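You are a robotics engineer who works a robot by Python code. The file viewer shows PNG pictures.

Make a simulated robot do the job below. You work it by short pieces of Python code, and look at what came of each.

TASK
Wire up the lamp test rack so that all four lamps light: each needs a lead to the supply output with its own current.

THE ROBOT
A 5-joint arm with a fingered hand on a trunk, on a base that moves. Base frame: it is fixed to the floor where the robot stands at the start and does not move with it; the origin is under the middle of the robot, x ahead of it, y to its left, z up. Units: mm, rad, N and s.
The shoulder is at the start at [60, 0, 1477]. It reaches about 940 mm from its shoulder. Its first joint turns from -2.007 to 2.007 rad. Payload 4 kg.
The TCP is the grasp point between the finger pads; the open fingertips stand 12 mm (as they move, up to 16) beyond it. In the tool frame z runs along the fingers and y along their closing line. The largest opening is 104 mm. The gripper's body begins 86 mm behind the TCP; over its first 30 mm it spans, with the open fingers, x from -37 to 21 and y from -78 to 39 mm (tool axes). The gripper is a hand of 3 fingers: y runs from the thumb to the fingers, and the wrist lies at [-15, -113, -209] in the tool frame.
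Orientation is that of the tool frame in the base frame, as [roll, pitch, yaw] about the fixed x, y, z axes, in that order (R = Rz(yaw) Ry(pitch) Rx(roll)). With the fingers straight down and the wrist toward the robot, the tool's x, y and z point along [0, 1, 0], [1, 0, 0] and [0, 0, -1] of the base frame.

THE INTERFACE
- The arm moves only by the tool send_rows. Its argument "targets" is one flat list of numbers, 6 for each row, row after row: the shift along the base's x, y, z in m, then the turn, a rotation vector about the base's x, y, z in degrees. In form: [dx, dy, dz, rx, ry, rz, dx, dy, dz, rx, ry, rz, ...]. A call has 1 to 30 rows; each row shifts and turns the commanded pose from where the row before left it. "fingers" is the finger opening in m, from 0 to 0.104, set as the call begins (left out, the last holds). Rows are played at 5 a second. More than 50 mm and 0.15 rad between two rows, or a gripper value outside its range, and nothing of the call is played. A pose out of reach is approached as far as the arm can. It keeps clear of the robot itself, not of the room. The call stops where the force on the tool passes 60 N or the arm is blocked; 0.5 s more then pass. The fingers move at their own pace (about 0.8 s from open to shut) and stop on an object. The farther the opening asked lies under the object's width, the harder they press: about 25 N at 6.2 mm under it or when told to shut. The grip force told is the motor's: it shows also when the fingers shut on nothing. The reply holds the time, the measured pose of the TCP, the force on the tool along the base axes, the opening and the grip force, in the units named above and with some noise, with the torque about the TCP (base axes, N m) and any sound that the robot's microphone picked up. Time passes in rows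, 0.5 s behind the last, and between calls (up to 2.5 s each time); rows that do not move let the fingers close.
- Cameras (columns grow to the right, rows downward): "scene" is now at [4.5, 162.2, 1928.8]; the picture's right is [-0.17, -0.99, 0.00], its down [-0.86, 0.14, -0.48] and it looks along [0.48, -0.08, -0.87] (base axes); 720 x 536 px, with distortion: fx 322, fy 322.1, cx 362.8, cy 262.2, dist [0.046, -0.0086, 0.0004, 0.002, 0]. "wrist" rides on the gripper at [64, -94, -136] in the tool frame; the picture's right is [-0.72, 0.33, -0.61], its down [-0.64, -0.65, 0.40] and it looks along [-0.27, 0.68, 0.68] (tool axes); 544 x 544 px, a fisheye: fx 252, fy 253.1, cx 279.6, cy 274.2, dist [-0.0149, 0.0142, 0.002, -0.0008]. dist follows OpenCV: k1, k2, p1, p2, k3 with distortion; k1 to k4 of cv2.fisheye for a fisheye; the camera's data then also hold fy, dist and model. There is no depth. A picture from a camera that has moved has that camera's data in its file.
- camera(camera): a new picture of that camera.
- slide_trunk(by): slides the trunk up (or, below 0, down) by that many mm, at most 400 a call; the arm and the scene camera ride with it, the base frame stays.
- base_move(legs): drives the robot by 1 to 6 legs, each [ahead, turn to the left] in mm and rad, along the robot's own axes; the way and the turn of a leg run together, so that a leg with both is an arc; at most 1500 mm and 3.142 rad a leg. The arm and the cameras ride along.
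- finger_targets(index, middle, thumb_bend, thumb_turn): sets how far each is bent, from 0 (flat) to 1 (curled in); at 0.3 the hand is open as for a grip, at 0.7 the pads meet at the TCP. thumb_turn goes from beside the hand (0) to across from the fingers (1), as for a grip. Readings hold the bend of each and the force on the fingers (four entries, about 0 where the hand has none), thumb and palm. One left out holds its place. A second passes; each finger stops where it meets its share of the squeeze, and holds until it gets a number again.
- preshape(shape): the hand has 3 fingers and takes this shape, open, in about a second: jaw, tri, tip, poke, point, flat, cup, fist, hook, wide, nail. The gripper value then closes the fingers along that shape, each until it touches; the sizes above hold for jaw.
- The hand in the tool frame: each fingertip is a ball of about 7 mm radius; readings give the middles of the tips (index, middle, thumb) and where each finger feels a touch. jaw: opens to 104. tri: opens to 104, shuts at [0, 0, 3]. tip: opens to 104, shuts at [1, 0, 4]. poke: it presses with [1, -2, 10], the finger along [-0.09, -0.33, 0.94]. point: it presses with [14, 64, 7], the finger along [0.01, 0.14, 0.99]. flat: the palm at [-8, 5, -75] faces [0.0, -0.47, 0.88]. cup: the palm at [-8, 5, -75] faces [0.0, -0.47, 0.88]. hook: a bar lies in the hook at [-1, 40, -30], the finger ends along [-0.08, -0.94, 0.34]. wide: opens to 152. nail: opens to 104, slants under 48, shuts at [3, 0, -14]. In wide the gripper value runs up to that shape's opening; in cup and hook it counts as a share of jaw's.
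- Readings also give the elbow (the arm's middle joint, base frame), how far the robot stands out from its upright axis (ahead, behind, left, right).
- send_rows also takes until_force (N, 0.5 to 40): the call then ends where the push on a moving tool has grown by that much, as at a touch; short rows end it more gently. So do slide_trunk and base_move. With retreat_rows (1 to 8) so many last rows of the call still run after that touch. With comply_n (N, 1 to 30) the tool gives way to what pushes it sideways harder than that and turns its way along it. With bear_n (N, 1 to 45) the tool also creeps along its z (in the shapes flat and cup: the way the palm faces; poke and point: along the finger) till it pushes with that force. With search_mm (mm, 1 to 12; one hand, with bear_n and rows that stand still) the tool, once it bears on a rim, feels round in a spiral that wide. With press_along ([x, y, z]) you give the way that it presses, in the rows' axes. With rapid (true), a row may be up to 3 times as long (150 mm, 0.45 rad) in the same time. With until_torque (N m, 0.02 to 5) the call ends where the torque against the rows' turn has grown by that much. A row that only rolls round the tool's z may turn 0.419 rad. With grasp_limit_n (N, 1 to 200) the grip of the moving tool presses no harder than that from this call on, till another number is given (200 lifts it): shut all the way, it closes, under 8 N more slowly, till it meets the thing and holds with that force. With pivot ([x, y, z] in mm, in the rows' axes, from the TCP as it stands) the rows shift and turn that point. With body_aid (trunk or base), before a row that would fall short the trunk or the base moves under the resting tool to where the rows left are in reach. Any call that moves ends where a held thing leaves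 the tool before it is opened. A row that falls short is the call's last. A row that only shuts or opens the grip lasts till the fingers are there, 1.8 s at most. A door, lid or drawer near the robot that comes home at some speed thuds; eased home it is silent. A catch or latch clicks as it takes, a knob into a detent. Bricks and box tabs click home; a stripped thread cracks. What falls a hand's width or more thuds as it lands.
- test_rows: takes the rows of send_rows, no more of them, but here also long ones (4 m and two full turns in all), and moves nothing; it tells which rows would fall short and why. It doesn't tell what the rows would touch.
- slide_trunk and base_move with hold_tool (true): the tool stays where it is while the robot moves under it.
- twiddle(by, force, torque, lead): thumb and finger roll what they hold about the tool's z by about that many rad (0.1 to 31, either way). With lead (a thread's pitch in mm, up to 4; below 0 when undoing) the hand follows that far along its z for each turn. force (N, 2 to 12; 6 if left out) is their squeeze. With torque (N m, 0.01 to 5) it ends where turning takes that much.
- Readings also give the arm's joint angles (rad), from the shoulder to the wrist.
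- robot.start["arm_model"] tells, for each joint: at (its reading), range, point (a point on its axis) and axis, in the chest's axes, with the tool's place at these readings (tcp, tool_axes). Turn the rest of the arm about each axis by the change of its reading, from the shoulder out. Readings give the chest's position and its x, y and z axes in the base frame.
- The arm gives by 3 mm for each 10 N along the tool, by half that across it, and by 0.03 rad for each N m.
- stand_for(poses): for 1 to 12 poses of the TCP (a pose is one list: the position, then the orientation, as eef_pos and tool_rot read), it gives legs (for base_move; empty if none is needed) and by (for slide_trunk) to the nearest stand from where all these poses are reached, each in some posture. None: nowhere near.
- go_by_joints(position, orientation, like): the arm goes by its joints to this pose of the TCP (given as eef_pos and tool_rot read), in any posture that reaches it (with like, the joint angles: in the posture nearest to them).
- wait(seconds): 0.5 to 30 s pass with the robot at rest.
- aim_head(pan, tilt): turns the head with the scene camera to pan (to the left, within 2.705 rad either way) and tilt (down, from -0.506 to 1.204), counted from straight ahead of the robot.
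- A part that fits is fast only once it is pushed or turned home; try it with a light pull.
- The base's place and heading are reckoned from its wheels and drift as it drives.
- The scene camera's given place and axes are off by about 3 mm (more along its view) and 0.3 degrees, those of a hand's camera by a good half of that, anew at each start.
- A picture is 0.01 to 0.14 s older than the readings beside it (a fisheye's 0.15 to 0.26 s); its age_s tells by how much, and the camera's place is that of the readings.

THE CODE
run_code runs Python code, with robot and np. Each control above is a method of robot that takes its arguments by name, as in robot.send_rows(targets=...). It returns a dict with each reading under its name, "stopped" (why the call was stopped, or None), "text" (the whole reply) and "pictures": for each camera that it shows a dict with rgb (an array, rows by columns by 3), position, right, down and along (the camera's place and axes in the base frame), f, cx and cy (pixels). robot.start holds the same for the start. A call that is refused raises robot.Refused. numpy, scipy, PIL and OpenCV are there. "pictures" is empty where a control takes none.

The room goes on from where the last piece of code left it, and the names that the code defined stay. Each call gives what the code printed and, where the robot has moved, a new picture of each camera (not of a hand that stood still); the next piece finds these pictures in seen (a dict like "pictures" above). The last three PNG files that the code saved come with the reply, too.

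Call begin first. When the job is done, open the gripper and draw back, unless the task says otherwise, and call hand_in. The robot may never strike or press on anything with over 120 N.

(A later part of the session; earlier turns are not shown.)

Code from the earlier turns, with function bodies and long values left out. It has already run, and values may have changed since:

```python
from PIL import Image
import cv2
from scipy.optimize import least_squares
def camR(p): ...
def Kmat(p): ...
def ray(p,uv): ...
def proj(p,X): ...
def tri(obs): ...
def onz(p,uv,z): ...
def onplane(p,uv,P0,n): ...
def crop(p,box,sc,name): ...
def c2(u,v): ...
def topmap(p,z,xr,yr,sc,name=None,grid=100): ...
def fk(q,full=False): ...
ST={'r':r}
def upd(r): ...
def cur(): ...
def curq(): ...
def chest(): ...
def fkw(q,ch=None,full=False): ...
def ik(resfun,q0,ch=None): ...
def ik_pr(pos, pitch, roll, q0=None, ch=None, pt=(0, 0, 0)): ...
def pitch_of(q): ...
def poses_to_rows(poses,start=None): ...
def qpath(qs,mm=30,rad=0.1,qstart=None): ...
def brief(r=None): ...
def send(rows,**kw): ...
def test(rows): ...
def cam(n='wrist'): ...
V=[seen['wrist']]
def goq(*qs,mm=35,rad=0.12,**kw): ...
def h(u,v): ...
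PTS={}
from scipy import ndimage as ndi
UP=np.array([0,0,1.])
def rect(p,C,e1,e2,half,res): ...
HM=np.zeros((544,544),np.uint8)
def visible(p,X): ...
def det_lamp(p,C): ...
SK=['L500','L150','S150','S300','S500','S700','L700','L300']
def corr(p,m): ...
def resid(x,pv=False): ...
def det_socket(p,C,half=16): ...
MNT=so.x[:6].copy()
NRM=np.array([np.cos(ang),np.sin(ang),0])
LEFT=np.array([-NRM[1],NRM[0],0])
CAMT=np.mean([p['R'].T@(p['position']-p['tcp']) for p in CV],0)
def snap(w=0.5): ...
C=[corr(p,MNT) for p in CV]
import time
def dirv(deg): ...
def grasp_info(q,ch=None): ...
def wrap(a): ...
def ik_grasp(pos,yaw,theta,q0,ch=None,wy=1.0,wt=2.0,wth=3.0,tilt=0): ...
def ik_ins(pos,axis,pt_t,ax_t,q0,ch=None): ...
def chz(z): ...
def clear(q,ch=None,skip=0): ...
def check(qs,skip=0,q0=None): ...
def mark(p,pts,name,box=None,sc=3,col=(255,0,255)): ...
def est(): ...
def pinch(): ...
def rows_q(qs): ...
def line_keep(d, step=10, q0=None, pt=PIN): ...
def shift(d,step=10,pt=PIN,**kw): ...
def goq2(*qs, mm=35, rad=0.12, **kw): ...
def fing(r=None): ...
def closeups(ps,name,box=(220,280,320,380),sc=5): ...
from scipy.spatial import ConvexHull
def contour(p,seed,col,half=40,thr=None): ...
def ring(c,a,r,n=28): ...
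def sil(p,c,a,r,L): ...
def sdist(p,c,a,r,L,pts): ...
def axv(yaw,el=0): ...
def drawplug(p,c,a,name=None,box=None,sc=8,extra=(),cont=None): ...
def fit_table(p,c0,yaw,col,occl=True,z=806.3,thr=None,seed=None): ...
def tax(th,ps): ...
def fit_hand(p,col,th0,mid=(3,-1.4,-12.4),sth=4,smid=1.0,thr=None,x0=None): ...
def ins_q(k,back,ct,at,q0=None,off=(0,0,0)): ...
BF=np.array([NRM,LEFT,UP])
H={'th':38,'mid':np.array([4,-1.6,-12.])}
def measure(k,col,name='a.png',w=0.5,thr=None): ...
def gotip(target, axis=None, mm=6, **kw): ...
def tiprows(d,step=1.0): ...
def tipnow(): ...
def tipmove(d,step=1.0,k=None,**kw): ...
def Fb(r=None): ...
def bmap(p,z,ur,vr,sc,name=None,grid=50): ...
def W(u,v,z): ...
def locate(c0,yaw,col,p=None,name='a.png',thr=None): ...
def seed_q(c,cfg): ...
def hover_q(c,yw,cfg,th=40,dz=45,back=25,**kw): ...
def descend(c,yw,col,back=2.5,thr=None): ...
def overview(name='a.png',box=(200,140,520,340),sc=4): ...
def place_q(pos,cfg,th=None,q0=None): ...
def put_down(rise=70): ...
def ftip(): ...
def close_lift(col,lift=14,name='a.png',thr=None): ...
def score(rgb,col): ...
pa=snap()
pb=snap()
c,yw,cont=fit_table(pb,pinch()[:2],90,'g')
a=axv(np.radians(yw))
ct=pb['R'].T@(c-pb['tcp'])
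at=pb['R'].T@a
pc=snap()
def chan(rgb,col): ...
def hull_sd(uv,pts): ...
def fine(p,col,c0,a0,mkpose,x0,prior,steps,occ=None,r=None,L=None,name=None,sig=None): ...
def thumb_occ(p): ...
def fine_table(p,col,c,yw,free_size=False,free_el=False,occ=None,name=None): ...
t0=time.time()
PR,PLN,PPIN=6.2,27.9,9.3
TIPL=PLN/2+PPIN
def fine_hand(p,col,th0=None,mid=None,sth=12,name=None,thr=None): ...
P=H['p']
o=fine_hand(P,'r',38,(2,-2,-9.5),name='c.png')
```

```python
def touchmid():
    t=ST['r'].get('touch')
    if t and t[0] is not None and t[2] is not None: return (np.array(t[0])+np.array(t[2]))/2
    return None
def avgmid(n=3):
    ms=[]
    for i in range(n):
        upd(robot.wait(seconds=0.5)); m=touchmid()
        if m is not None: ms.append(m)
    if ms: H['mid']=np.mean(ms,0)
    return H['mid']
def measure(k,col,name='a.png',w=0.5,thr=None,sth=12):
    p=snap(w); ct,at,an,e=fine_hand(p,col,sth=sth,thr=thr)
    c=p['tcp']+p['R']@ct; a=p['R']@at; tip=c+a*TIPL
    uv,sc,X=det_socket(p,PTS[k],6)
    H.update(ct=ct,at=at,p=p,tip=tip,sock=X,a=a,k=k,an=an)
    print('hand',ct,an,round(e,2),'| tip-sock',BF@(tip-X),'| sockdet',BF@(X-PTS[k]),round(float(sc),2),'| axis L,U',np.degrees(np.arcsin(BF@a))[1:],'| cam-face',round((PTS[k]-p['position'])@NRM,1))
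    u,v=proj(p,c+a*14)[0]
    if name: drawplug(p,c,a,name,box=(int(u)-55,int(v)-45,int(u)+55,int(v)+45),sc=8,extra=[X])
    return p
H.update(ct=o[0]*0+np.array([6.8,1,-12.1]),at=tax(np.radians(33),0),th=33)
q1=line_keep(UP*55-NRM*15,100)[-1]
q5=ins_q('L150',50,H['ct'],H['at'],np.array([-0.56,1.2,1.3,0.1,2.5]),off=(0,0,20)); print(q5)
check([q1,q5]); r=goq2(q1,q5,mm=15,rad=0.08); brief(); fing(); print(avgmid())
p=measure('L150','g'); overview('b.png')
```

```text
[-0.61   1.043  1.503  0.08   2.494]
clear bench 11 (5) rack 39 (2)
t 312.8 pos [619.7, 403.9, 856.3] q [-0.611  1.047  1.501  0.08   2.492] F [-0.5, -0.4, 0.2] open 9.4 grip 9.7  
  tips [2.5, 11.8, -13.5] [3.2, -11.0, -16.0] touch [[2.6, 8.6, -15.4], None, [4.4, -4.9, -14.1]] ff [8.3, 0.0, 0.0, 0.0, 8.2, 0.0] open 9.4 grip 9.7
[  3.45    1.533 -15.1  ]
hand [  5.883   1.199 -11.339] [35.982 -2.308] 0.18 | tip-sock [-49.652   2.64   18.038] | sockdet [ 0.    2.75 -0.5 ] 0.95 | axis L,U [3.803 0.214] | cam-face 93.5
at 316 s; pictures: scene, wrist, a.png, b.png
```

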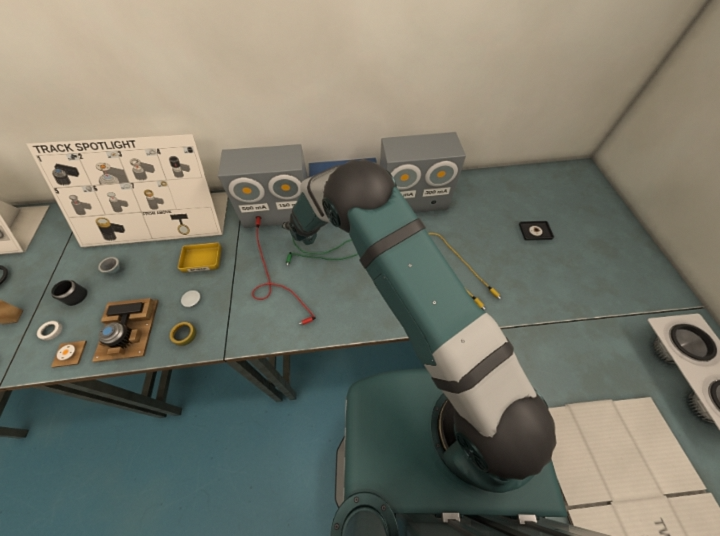

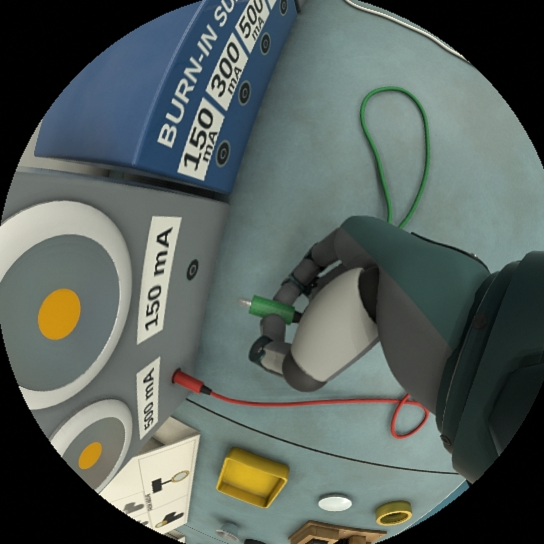

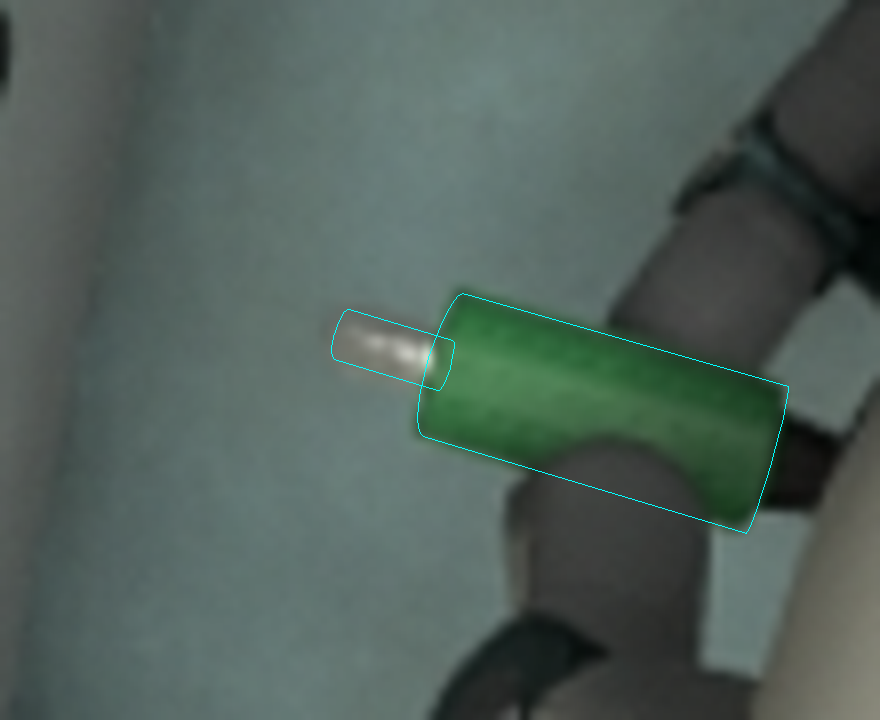

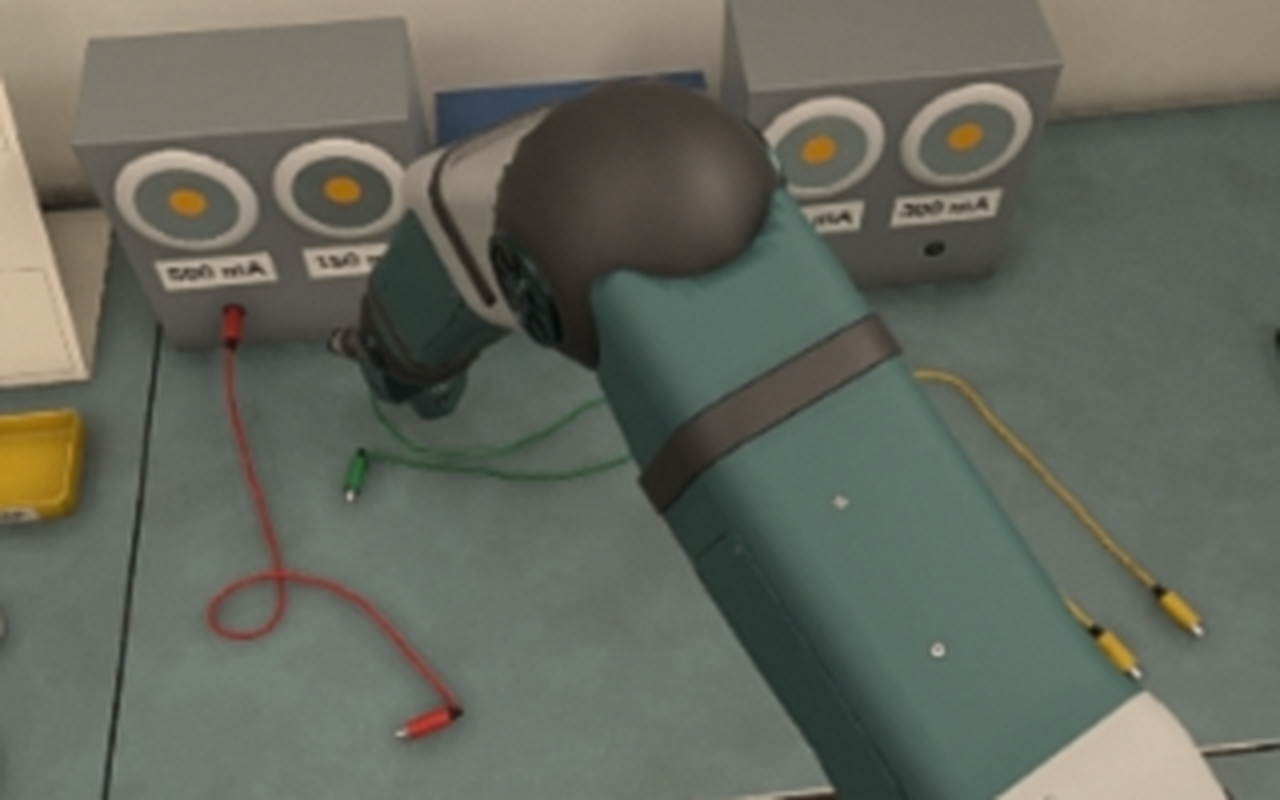

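```python
H['th']=35
r=gotip(H['sock']-NRM*9,mm=8); p=measure('L150','g',None)
d=BF@(H['sock']-H['tip']); r=tipmove([d[0]-4,d[1],d[2]],2); p=measure('L150','g','b.png')
d=BF@(H['sock']-H['tip'])
if np.hypot(d[1],d[2])>0.8: r=tipmove([0,d[1]*0.7,d[2]*0.7],2)
r=tipmove([12,0,0],1,until_force=3.0); fing()
p=measure('L150','g'); print(Fb())
```

```text
clear [(10, '2'), (19, '5')]
hand [  5.766   1.513 -10.951] [36.478 -1.247] 0.19 | tip-sock [-11.137  -1.009  -1.686] | sockdet [-0.    2.25  0.5 ] 0.94 | axis L,U [-0.182 -0.99 ] | cam-face 59.0
moved; F(N,L,U) [ 1.485  0.627 -0.3  ] tip [-2.952  0.41   1.314] open 9.4 grip 10.3  []
hand [  5.491   2.065 -10.173] [37.358 -0.737] 0.22 | tip-sock [-1.983  1.617 -3.286] | sockdet [0. 2. 3.] 0.92 | axis L,U [ 0.226 -1.827] | cam-face 50.3
moved; F(N,L,U) [-0.508 -0.04  -0.8  ] tip [-2.265  0.033  2.975] open 9.5 grip 9.9  []
moved; F(N,L,U) [-2.927 -0.051 -0.8  ] tip [1.856 0.708 1.937] open 9.8 grip 14.1 stopped in row 6: the force on the tool changed by as much as was asked; the commanded pose now lies on the row's line, as far along as the tool got []
  tips [4.1, 11.7, -15.1] [3.2, -11.0, -16.0] touch [[2.8, 6.8, -14.7], None, [3.9, -6.4, -15.1]] ff [11.5, 0.1, 0.0, 0.0, 11.8, 0.1] open 9.8 grip 14.1
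hand [  5.235   1.528 -10.81 ] [37.848 -1.072] 0.17 | tip-sock [ 0.443 -0.056  3.13 ] | sockdet [0.   2.   2.25] 0.64 | axis L,U [ 0.738 -1.767] | cam-face 47.5
[-2.148  0.399 -0.2  ]
at 323 s; pictures: scene, wrist, b.png, a.png
```

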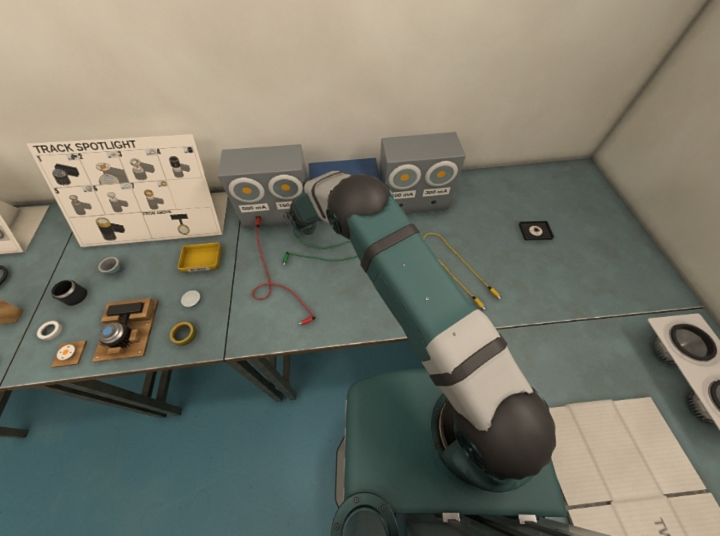

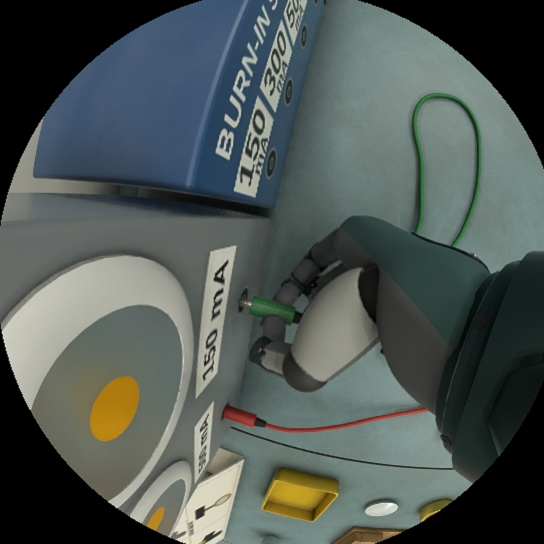

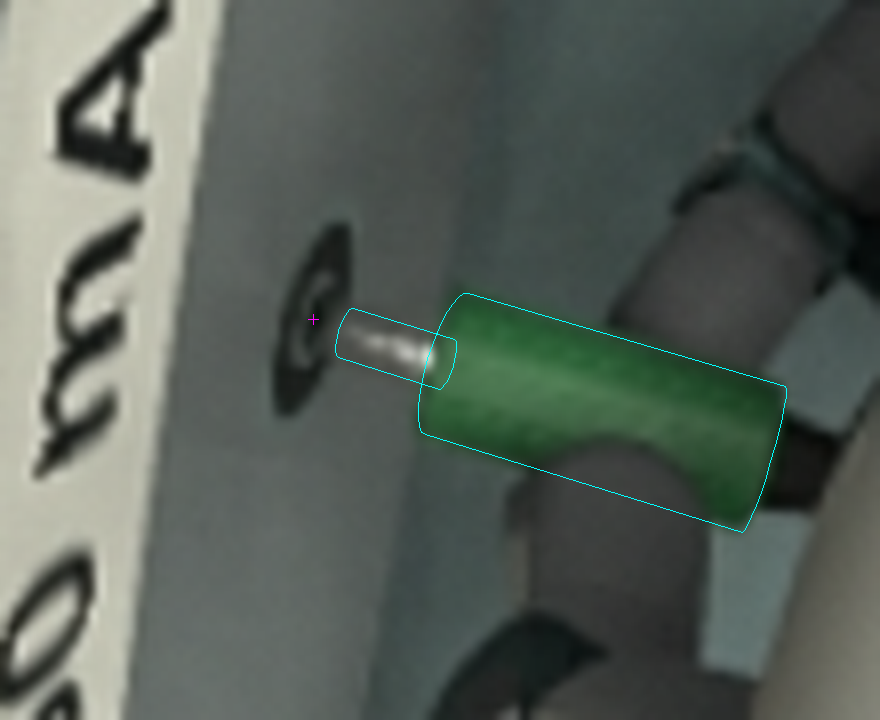

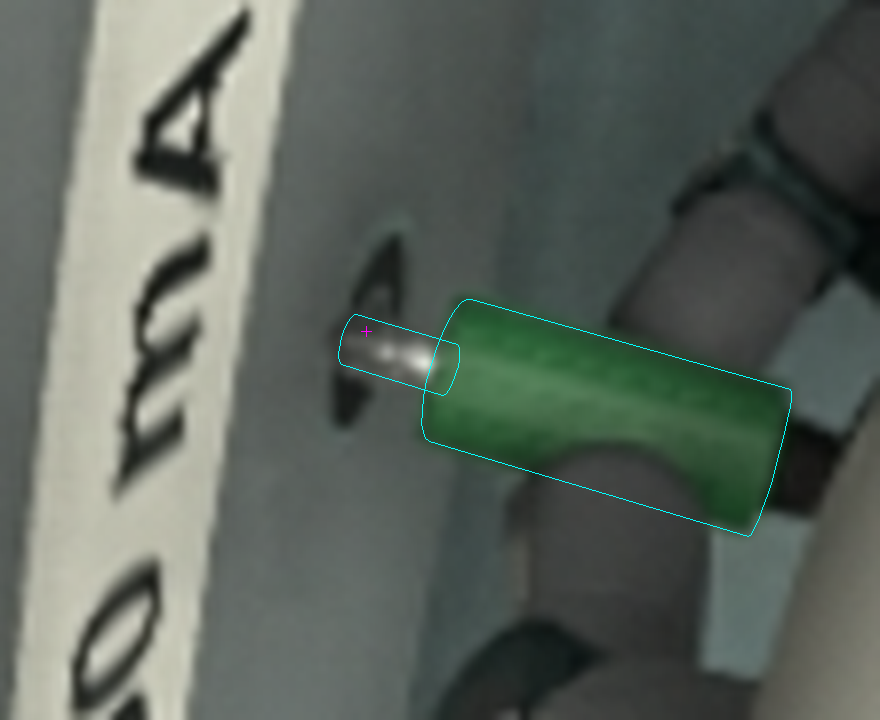

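```python
def contact_off():
    # offset of the tip from the socket if the tip lies on the face
    p=H['p']; d=H['tip']-p['position']; d/=np.linalg.norm(d); e=H['tip']-H['sock']; return BF@(e-d*(e@NRM)/(d@NRM))
print(contact_off())
r=tipmove([-4,0,0],2); r=tipmove([0,0.4,-4],2)
r=tipmove([10,0,0],1,until_force=3.0); fing()
p=measure('L150','g'); print(Fb(),contact_off())
```

```text
[-0.    -0.638  4.544]
moved; F(N,L,U) [ 0.469  0.548 -1.2  ] tip [-3.452 -0.291  3.475] open 10.1 grip 9.9  []
moved; F(N,L,U) [-0.481 -0.647  0.   ] tip [-3.672  1.075 -1.13 ] open 10.1 grip 9.7  []
moved; F(N,L,U) [-2.569  0.41  -1.6  ] tip [ 0.534  1.206 -0.581] open 9.0 grip 13.9 stopped in row 7: the force on the tool changed by as much as was asked; the commanded pose now lies on the row's line, as far along as the tool got []
  tips [3.0, 12.2, -13.3] [3.0, -10.5, -15.8] touch [[3.0, 8.1, -14.1], None, [4.8, -5.0, -15.1]] ff [10.5, 0.1, 0.0, 0.0, 10.4, 0.1] open 9.0 grip 13.9
hand [  5.719   0.682 -12.103] [35.814 -1.454] 0.17 | tip-sock [ 1.216 -0.78  -1.758] | sockdet [0. 3. 4.] 0.79 | axis L,U [-0.768 -0.391] | cam-face 46.3
[-2.898  0.187 -0.5  ] [ 0.    -2.363  2.103]
at 327 s; pictures: scene, wrist, a.png
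```

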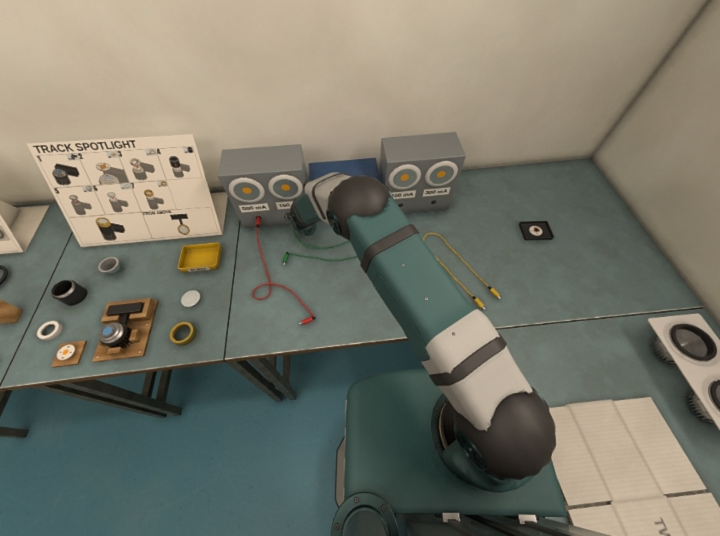

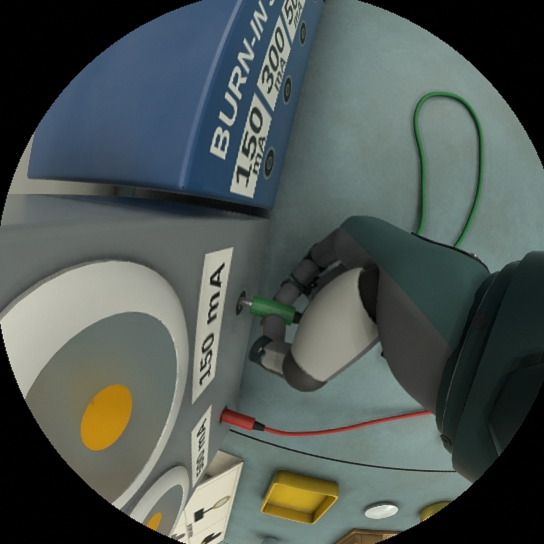

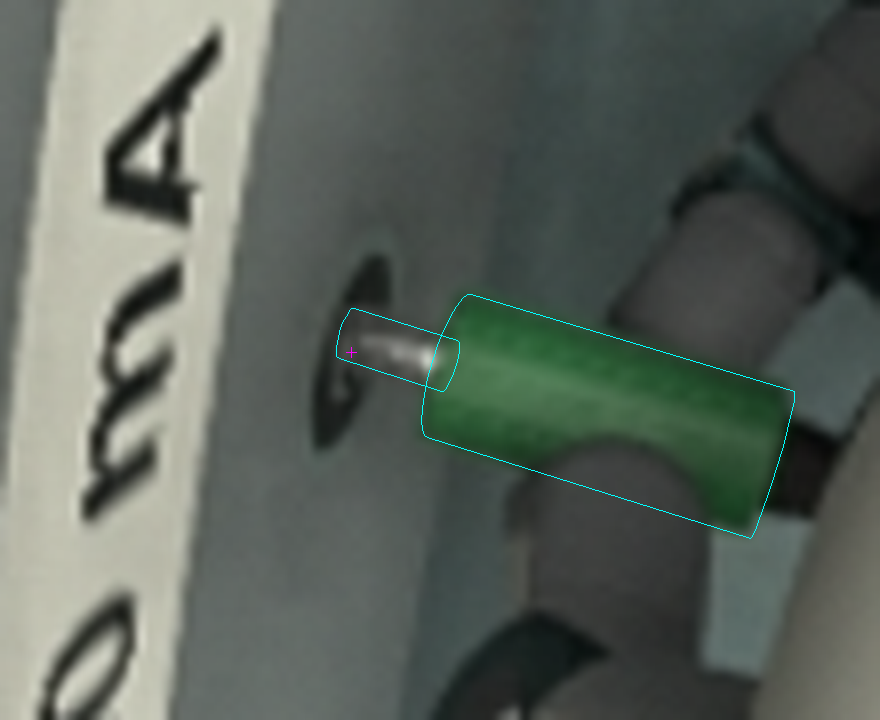

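```python
r=tipmove([-3.5,0,0],2); r=tipmove([0,1.4,0.2],2); p=measure('L150','g','b.png')
r=tipmove([9,0,0],1,until_force=5.0); fing()
p=measure('L150','g'); print(Fb(),contact_off())
```

```text
moved; F(N,L,U) [ 0.548 -0.469 -0.6  ] tip [-2.502 -0.893  1.298] open 8.9 grip 9.6  []
moved; F(N,L,U) [ 0.337 -0.544 -0.1  ] tip [-1.66   1.595  1.544] open 9.1 grip 10.3  []
hand [  6.65    1.699 -10.662] [33.11   2.432] 0.15 | tip-sock [ 0.732  0.147 -5.162] | sockdet [-0.   1.   4.5] 0.89 | axis L,U [-5.072 -2.34 ] | cam-face 48.0
moved; F(N,L,U) [-1.708 -0.802 -0.4  ] tip [ 2.673 -0.743 -0.861] open 9.6 grip 18.4 stopped in row 7: the force on the tool changed by as much as was asked; the commanded pose now lies on the row's line, as far along as the tool got []
  tips [3.0, 11.2, -14.5] [3.6, -10.1, -15.9] touch [[2.4, 7.9, -14.8], None, [3.4, -5.1, -14.1]] ff [14.8, 0.1, 0.1, 0.0, 14.5, 0.0] open 9.6 grip 18.4
hand [  5.05    2.113 -11.136] [35.05   2.689] 0.2 | tip-sock [ 0.234 -1.465 -0.382] | sockdet [ 0.    3.5  -1.25] 0.79 | axis L,U [-3.602 -3.652] | cam-face 46.8
[-2.099 -0.201 -0.4  ] [ 0.    -1.768  0.386]
at 332 s; pictures: scene, wrist, b.png, a.png
```

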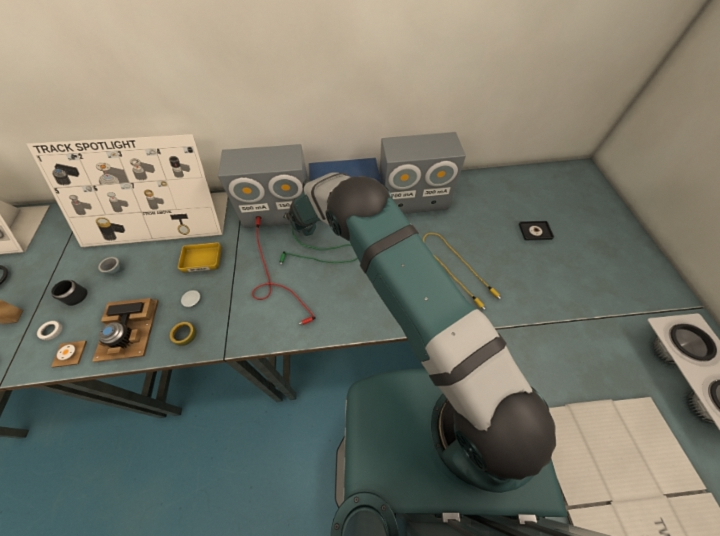

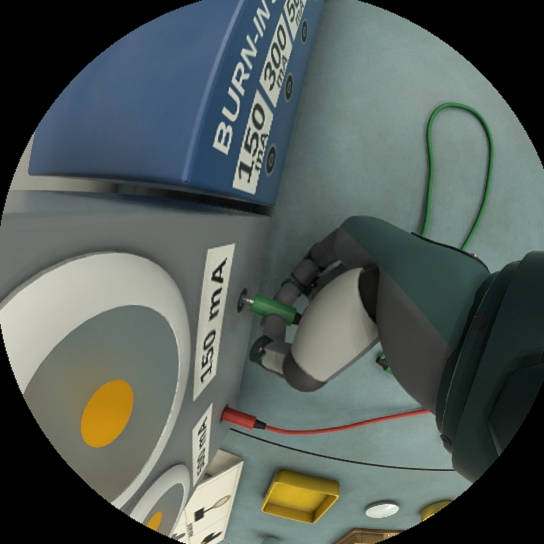

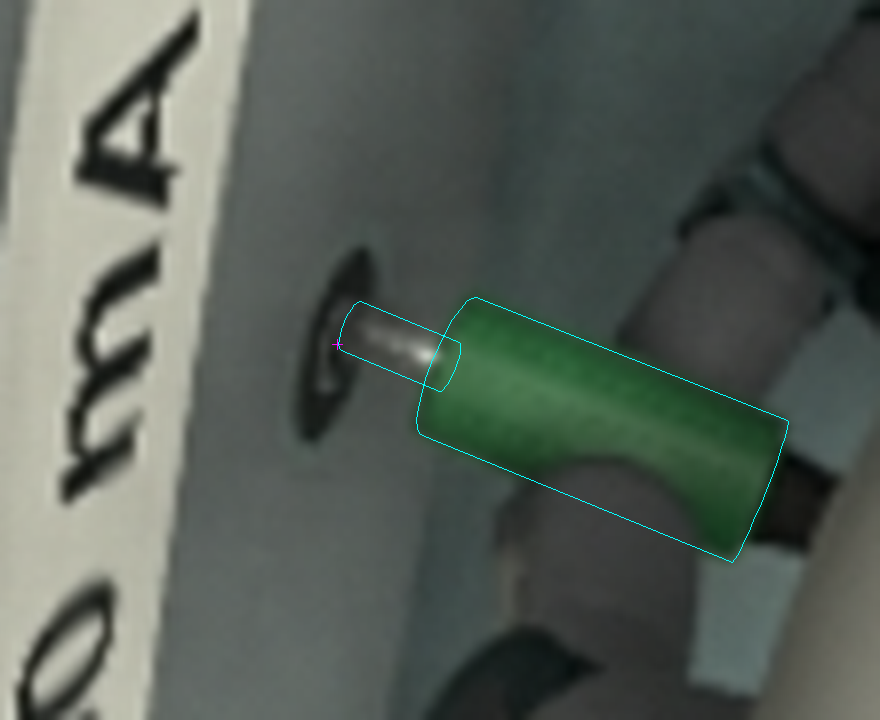

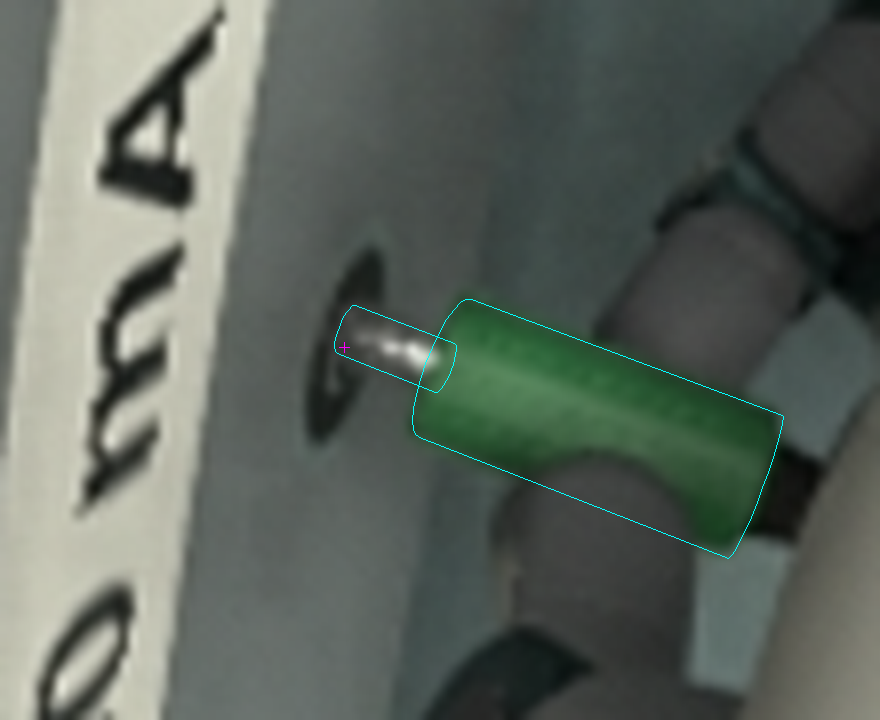

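```python
r=tipmove([-5.5,0,0],2)
UF=736.45
def face(p,vr,zr,res=0.25,u=UF):
    vs=np.arange(vr[1],vr[0],-res); zs=np.arange(zr[1],zr[0],-res); Vv,Z=np.meshgrid(vs,zs)
    X=u*NRM+np.outer(Vv.ravel(),LEFT)+np.outer(Z.ravel(),UP); uv=proj(p,X).astype(np.float32)
    return cv2.remap(p['rgb'],uv[:,0].reshape(Z.shape),uv[:,1].reshape(Z.shape),cv2.INTER_CUBIC),X.reshape(*Z.shape,3)
REFV={'L':(pc,(262,480)),'S':(C[7],(85,252)),'S2':(corr(V[2],MNT),(32,252)),'R':(C[3],(-195,22))}
ims=[face(v,vr,(825,935))[0] for v,vr in REFV.values()]
w=max(i.shape[1] for i in ims); ims=[np.pad(i,((0,0),(0,w-i.shape[1]),(0,0))) for i in ims]
Image.fromarray(np.vstack([np.hstack(ims[:2]),np.hstack(ims[2:])])).save('a.png')
```

```text
moved; F(N,L,U) [ 0.421  0.151 -0.1  ] tip [-3.601 -0.496 -1.341] open 8.8 grip 9.8  []
at 333 s; pictures: scene, wrist, a.png
```

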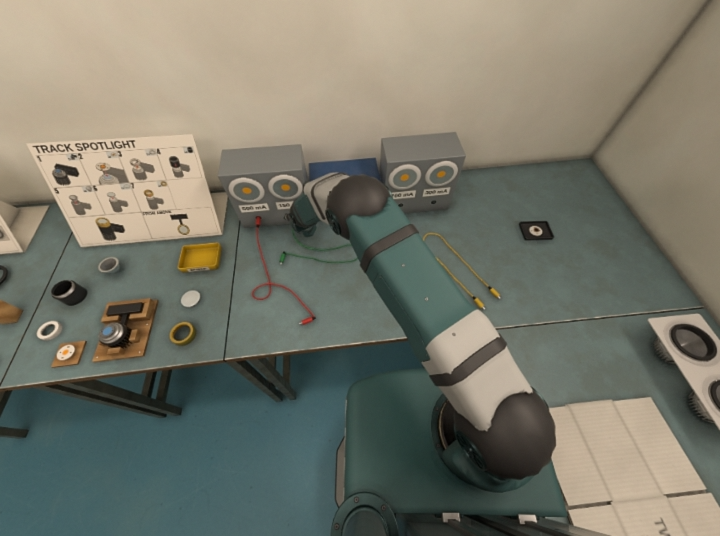

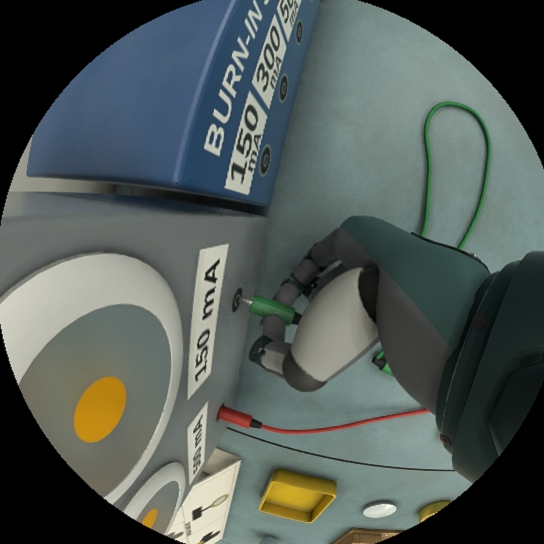

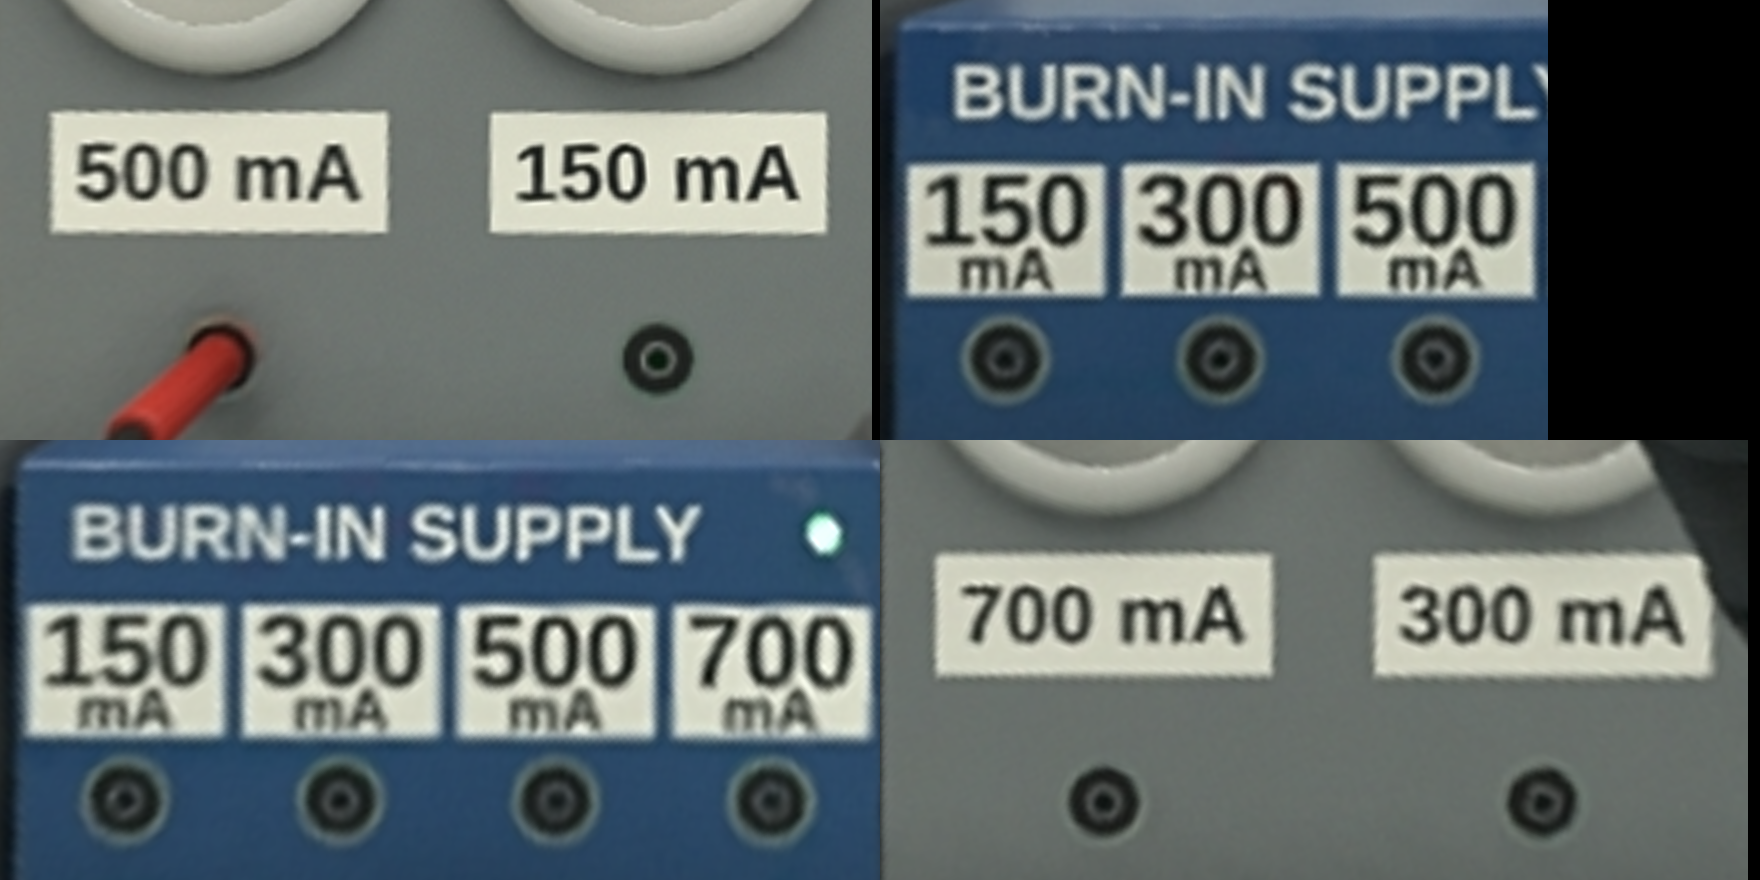

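```python
def lum(rgb): return rgb.astype(np.float32)@np.array([.45,.45,.1],np.float32)
PATCH={}
def mkpatch(k,view,dv,dz,hv):
    uv,sc,X=det_socket(view,PTS[k],5); off=PTS[k]-X; v0=X@LEFT
    img,XX=face(view,(v0-hv,v0+hv),(X[2]+dz[0],X[2]+dz[1]),0.5,u=PTS[k]@NRM)
    PATCH[k]=(lum(img),XX+off); print(k,BF@off,round(float(sc),2))
mkpatch('L150',pc,0,(26,66),47); mkpatch('L500',C[6],0,(26,66),47)
for k in ('S150','S300'): mkpatch(k,C[7],0,(12,78),27)
for k in ('S500','S700'): mkpatch(k,REFV['S2'][0],0,(12,78),27)
mkpatch('L700',C[3],0,(26,66),47); mkpatch('L300',corr(V[1],MNT),0,(26,66),47)
HM2=HM.copy(); cv2.circle(HM2,(275,330),52,1,-1); cv2.fillPoly(HM2,[np.array([(275,290),(310,235),(345,215),(330,300)])],1)
def refine(p,keys=None,verbose=False):
    G=lum(p['rgb']); m=np.zeros(6); pats=[]
    for k in (keys or SK):
        I,X=PATCH[k]; Xs=X[::2,::2].reshape(-1,3); uv=proj(p,Xs); ok=np.hypot(uv[:,0]-279.6,uv[:,1]-274.2)<262
        ok&=(uv.min(1)>4)&(uv.max(1)<539); ui=np.clip(uv.round().astype(int),0,543); ok&=HM2[ui[:,1],ui[:,0]]==0
        d=np.linalg.norm(PTS[k]-p['position'])
        if ok.mean()>0.4 and d<270: pats.append((k,Xs[ok],ok,d))
    for sm_,sp in ((2.5,2.2),(0.9,0.6)):
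        Gb=cv2.GaussianBlur(G,(0,0),sp); refs=[cv2.GaussianBlur(PATCH[k][0],(0,0),sigmaX=sm_*2*0.7,sigmaY=sm_*2*1.3)[::2,::2].ravel()[ok] for k,_,ok,_ in pats]
        def f(m):
            q=corr(p,m); out=[]
            for (k,Xs,ok,d),ref in zip(pats,refs):
                uv=proj(q,Xs); v=ndi.map_coordinates(Gb,[uv[:,1],uv[:,0]],order=1)
                out.append(((v-v.mean())/v.std()-(ref-ref.mean())/ref.std())*0.25*(150/d)**2)
            return np.r_[np.concatenate(out),m[:3]/2.5,m[3:]/0.004]
        st=np.r_[.1,.1,.1,.0006,.0006,.0006]
        so=least_squares(f,m,jac=lambda m:np.stack([(f(m+st*np.eye(6)[i])-f(m-st*np.eye(6)[i]))/(2*st[i]) for i in range(6)],1),x_scale=st*10,loss='soft_l1',f_scale=0.3,max_nfev=15); m=so.x
    q=corr(p,m); dR=camR(q)@camR(p).T; q['R']=dR@p['R']; q['tcp']=q['position']+dR@(p['tcp']-p['position'])
    if verbose: print('refine',[x[0] for x in pats],BF@(q['position']-p['position']),np.degrees(m[3:]),'rms',round(np.sqrt(np.mean(so.fun[:-6]**2)),3))
    return q
def measure(k,col,name='a.png',w=0.5,thr=None,sth=4,verbose=False):
    p=refine(snap(w),verbose=verbose); ct,at,an,e=fine_hand(p,col,sth=sth,thr=thr)
    c=p['tcp']+p['R']@ct; a=p['R']@at; tip=c+a*TIPL
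    uv,sc,X0=det_socket(p,PTS[k],5); o,d=ray(p,uv); X=o+d*((PTS[k]-o)@d) if sc>0.8 else PTS[k].copy()
    H.update(ct=ct,at=at,p=p,tip=tip,sock=X,a=a,k=k,an=an)
    print('hand',ct,an,round(e,2),'| tip-sock',BF@(tip-X),'| sockdet',BF@(X-PTS[k]),round(float(sc),2),'| axis L,U',np.degrees(np.arcsin(BF@a))[1:],'| cam-face',round((PTS[k]-p['position'])@NRM,1))
    u,v=proj(p,c+a*14)[0]
    if name: drawplug(p,c,a,name,box=(int(u)-55,int(v)-45,int(u)+55,int(v)+45),sc=8,extra=[X])
    return p
pold=H['p']; q_=refine(pold,verbose=True); o=fine_hand(q_,'g'); print('last touch:',BF@(q_['tcp']+q_['R']@(o[0]+o[1]*TIPL)-PTS['L150']))
avgmid(); print(H['mid'])
for i in range(3): p=measure('L150','g',verbose=True)
```

```text
L150 [-0.   -1.5   0.25] 0.95
L500 [ 0.    0.   -0.75] 0.96
S150 [-0.    0.25 -0.25] 0.92
S300 [-0.    0.25 -0.25] 0.92
S500 [-0.    0.25  0.  ] 0.94
S700 [-0.    0.25  0.  ] 0.93
L700 [ 0.   -0.25  0.5 ] 0.97
L300 [-0.    0.25 -1.25] 0.97
refine ['L500', 'L150', 'S150', 'S300'] [ 0.88  -3.589 -0.654] [-0.239 -0.032 -0.094] rms 0.045
last touch: [ 0.978 -0.845 -2.065]
[  2.95    0.967 -14.367]
refine ['L500', 'L150', 'S150', 'S300'] [-0.756 -4.286 -0.619] [-0.287  0.015 -0.109] rms 0.042
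hand [  5.425   2.026 -10.379] [35.271  1.502] 0.17 | tip-sock [-3.007 -0.558 -1.806] | sockdet [ 0.092 -0.136 -0.026] 0.93 | axis L,U [-2.59  -2.756] | cam-face 50.6
refine ['L500', 'L150', 'S150', 'S300'] [-0.744 -4.286 -0.614] [-0.286  0.018 -0.108] rms 0.042
hand [  5.613   1.601 -10.94 ] [34.716  0.969] 0.17 | tip-sock [-3.145 -0.897 -0.837] | sockdet [ 0.092 -0.136 -0.026] 0.93 | axis L,U [-2.787 -2.01 ] | cam-face 50.6
refine ['L500', 'L150', 'S150', 'S300'] [-0.751 -4.287 -0.616] [-0.287  0.016 -0.111] rms 0.042
hand [  5.566   1.704 -10.809] [35.136  1.392] 0.17 | tip-sock [-3.127 -0.78  -1.234] | sockdet [ 0.092 -0.136 -0.026] 0.93 | axis L,U [-2.649 -2.592] | cam-face 50.6
at 336 s; pictures: scene, wrist, a.png
```

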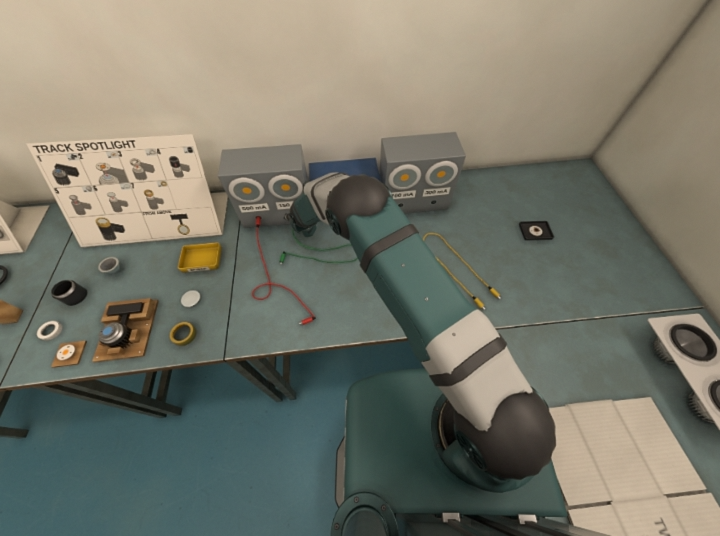

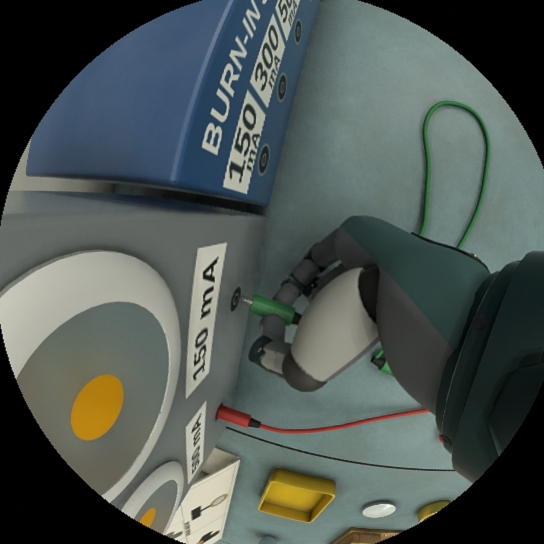

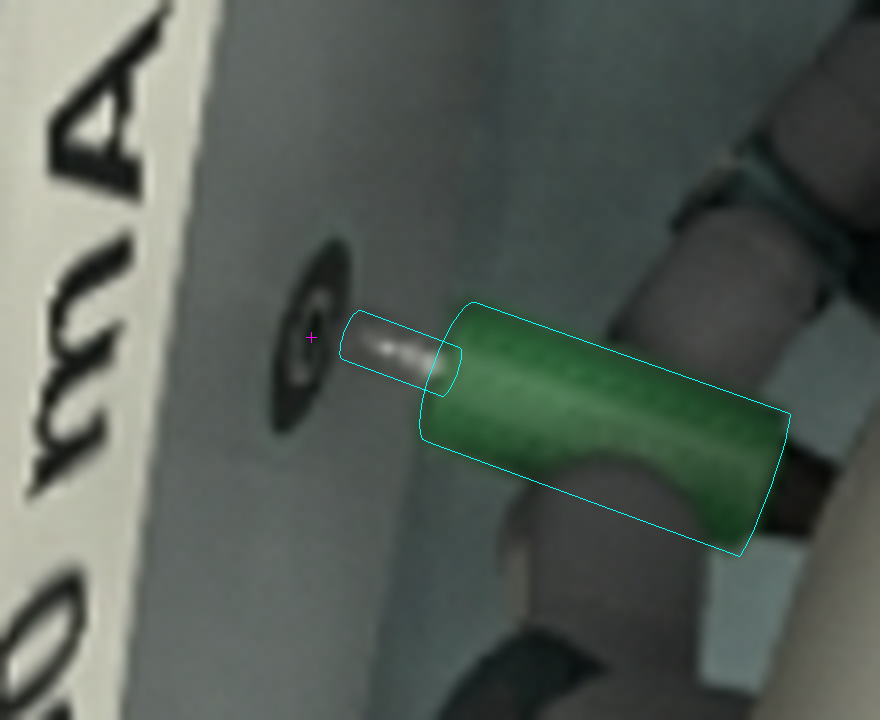

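```python
def meas2(k,col,n=2,name='a.png',thr=None):
    T=[];A=[];CT=[];AT_=[]
    for i in range(n):
        measure(k,col,name if i==n-1 else None,thr=thr); T.append(H['tip']-H['sock']); A.append(H['a']); CT.append(H['ct']); AT_.append(H['at'])
    H['tip']=H['sock']+np.mean(T,0); H['a']=np.mean(A,0); H['ct']=np.mean(CT,0); H['at']=np.mean(AT_,0)/np.linalg.norm(np.mean(AT_,0))
    return BF@(H['tip']-H['sock'])
def servo(k,col,stand=3.0,it=5,tol=0.55,thr=None):
    for i in range(it):
        d=meas2(k,col,thr=thr); ang=np.degrees(np.arccos(np.clip(H['a']@NRM/np.linalg.norm(H['a']),-1,1)))
        if np.hypot(d[1],d[2])<tol and ang<3 and abs(d[0]+stand)<1.5: print('aligned',d); return True
        tgt=H['sock']-NRM*stand
        gotip(H['tip']+(tgt-H['tip'])*(1.0 if np.linalg.norm(tgt-H['tip'])>4 else 0.85),axis=None if ang>2 else H['a'],mm=4)
    return False
ok=servo('L150','g')
if ok:
    r=tipmove([9,0,0],1,until_force=5.0); fing(); p=measure('L150','g'); print(Fb())
```

```text
hand [  5.393   2.11  -10.246] [35.815  1.875] 0.18 | tip-sock [-2.962 -0.381 -2.183] | sockdet [ 0.092 -0.136 -0.026] 0.93 | axis L,U [-2.321 -3.356] | cam-face 50.6
hand [  5.708   1.325 -11.263] [34.362  0.742] 0.17 | tip-sock [-3.26  -1.08  -0.275] | sockdet [ 0.092 -0.136 -0.026] 0.93 | axis L,U [-2.97  -1.631] | cam-face 50.6
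clear [(10, '2'), (16, '5')]
hand [  5.581   1.632 -10.967] [34.918  1.192] 0.18 | tip-sock [-3.128 -0.472 -1.171] | sockdet [ 0.167 -0.056  0.036] 0.93 | axis L,U [-0.262  0.014] | cam-face 53.9
hand [  5.549   1.748 -10.784] [35.191  1.583] 0.17 | tip-sock [-2.976 -0.297 -1.51 ] | sockdet [ 0.098 -0.136 -0.022] 0.93 | axis L,U [-0.239 -0.467] | cam-face 53.8
clear [(10, '2'), (15, '5')]
hand [  5.7     1.398 -11.289] [34.365  0.832] 0.19 | tip-sock [-3.044  0.526  1.207] | sockdet [ 0.165 -0.06   0.034] 0.9 | axis L,U [-0.514  0.567] | cam-face 53.5
hand [  5.674   1.453 -11.207] [34.532  0.823] 0.16 | tip-sock [-3.033  0.611  1.062] | sockdet [ 0.165 -0.06   0.034] 0.9 | axis L,U [-0.367  0.485] | cam-face 53.6
clear [(10, '2'), (14, '5')]
hand [  5.4     2.177 -10.221] [35.785  1.999] 0.17 | tip-sock [-2.674  0.527 -1.888] | sockdet [ 0.097 -0.137 -0.022] 0.92 | axis L,U [ 0.055 -1.171] | cam-face 53.6
hand [  5.606   1.713 -10.876] [35.049  1.308] 0.17 | tip-sock [-2.883  0.124 -0.731] | sockdet [ 0.097 -0.137 -0.022] 0.92 | axis L,U [-0.203 -0.194] | cam-face 53.6
clear [(11, '2'), (15, '5')]
hand [  5.542   1.815 -10.697] [35.268  1.767] 0.16 | tip-sock [-2.939 -0.593 -0.36 ] | sockdet [ 0.096 -0.137 -0.023] 0.91 | axis L,U [-0.274 -0.747] | cam-face 53.6
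hand [  5.5     1.839 -10.662] [35.007  1.5  ] 0.18 | tip-sock [-2.938 -0.577 -0.258] | sockdet [ 0.096 -0.137 -0.023] 0.91 | axis L,U [-0.353 -0.382] | cam-face 53.6
clear [(10, '2'), (15, '5')]
at 344 s; pictures: scene, wrist, a.png
```

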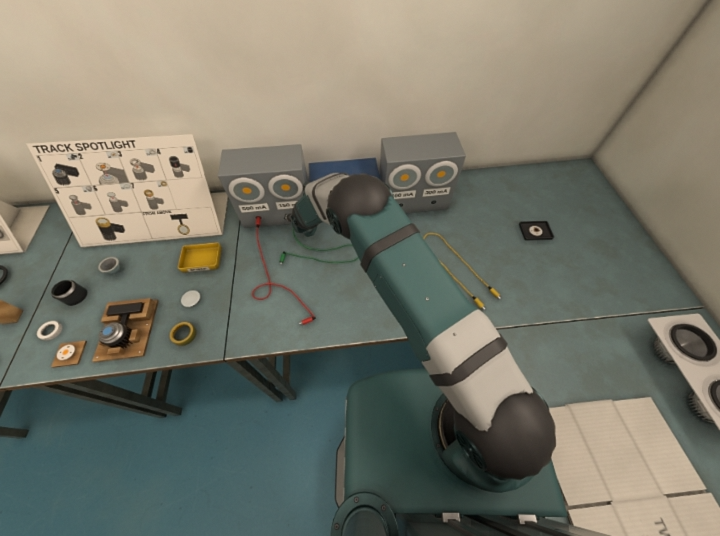

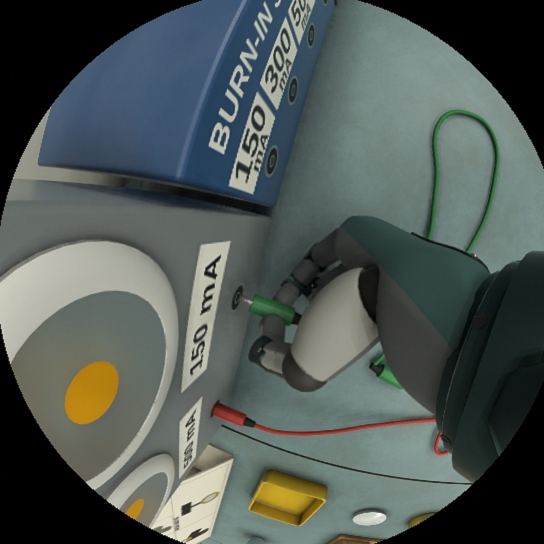

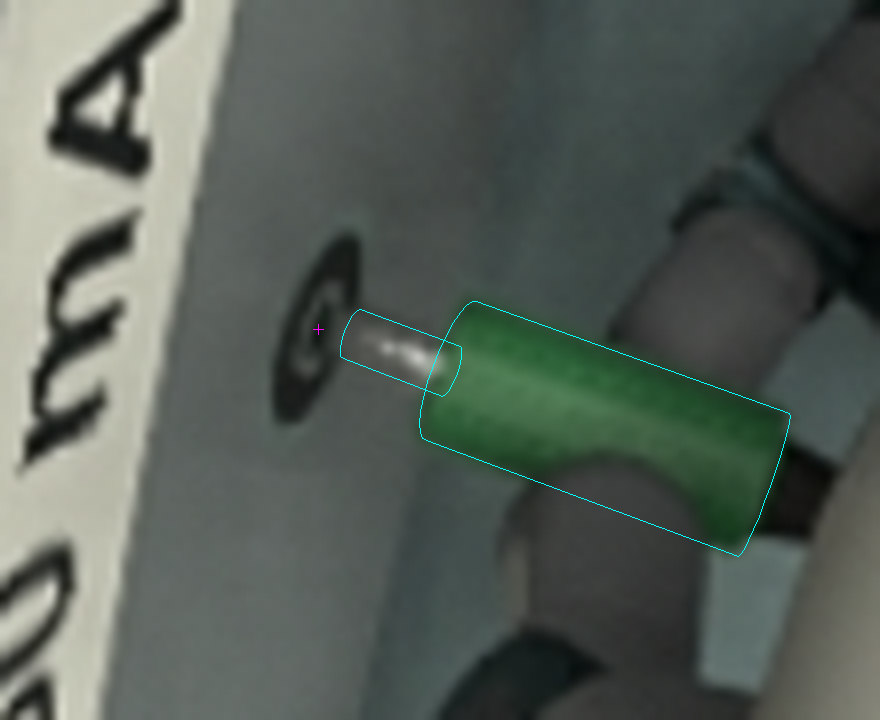

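```python
p=measure('L150','g',None)
r=tipmove([9,0,0],1,until_force=6.0); fing(); p=measure('L150','g'); print(Fb())
```

```text
hand [  5.657   1.451 -11.182] [34.597  1.243] 0.17 | tip-sock [-3.003 -0.414  1.668] | sockdet [ 0.192 -0.276 -0.046] 0.9 | axis L,U [-0.563  0.16 ] | cam-face 53.7
moved; F(N,L,U) [-1.267  0.354  0.5  ] tip [ 2.616 -0.244  1.069] open 8.9 grip 21.9 stopped in row 9: the force on the tool changed by as much as was asked; the commanded pose now lies on the row's line, as far along as the tool got []
  tips [7.8, 11.1, -14.8] [2.2, -9.5, -16.2] touch [[6.8, 7.0, -14.3], None, [3.7, -5.3, -14.7]] ff [17.5, 0.1, 0.0, 0.0, 18.4, 0.0] open 8.9 grip 21.9
hand [  6.384   0.066 -12.865] [ 21.26  -13.358] 0.16 | tip-sock [ 0.623 -2.819 11.748] | sockdet [0. 0. 0.] 0.21 | axis L,U [-3.772 19.546] | cam-face 48.4
[-1.938  0.132  0.01 ]
at 348 s; pictures: scene, wrist, a.png
```

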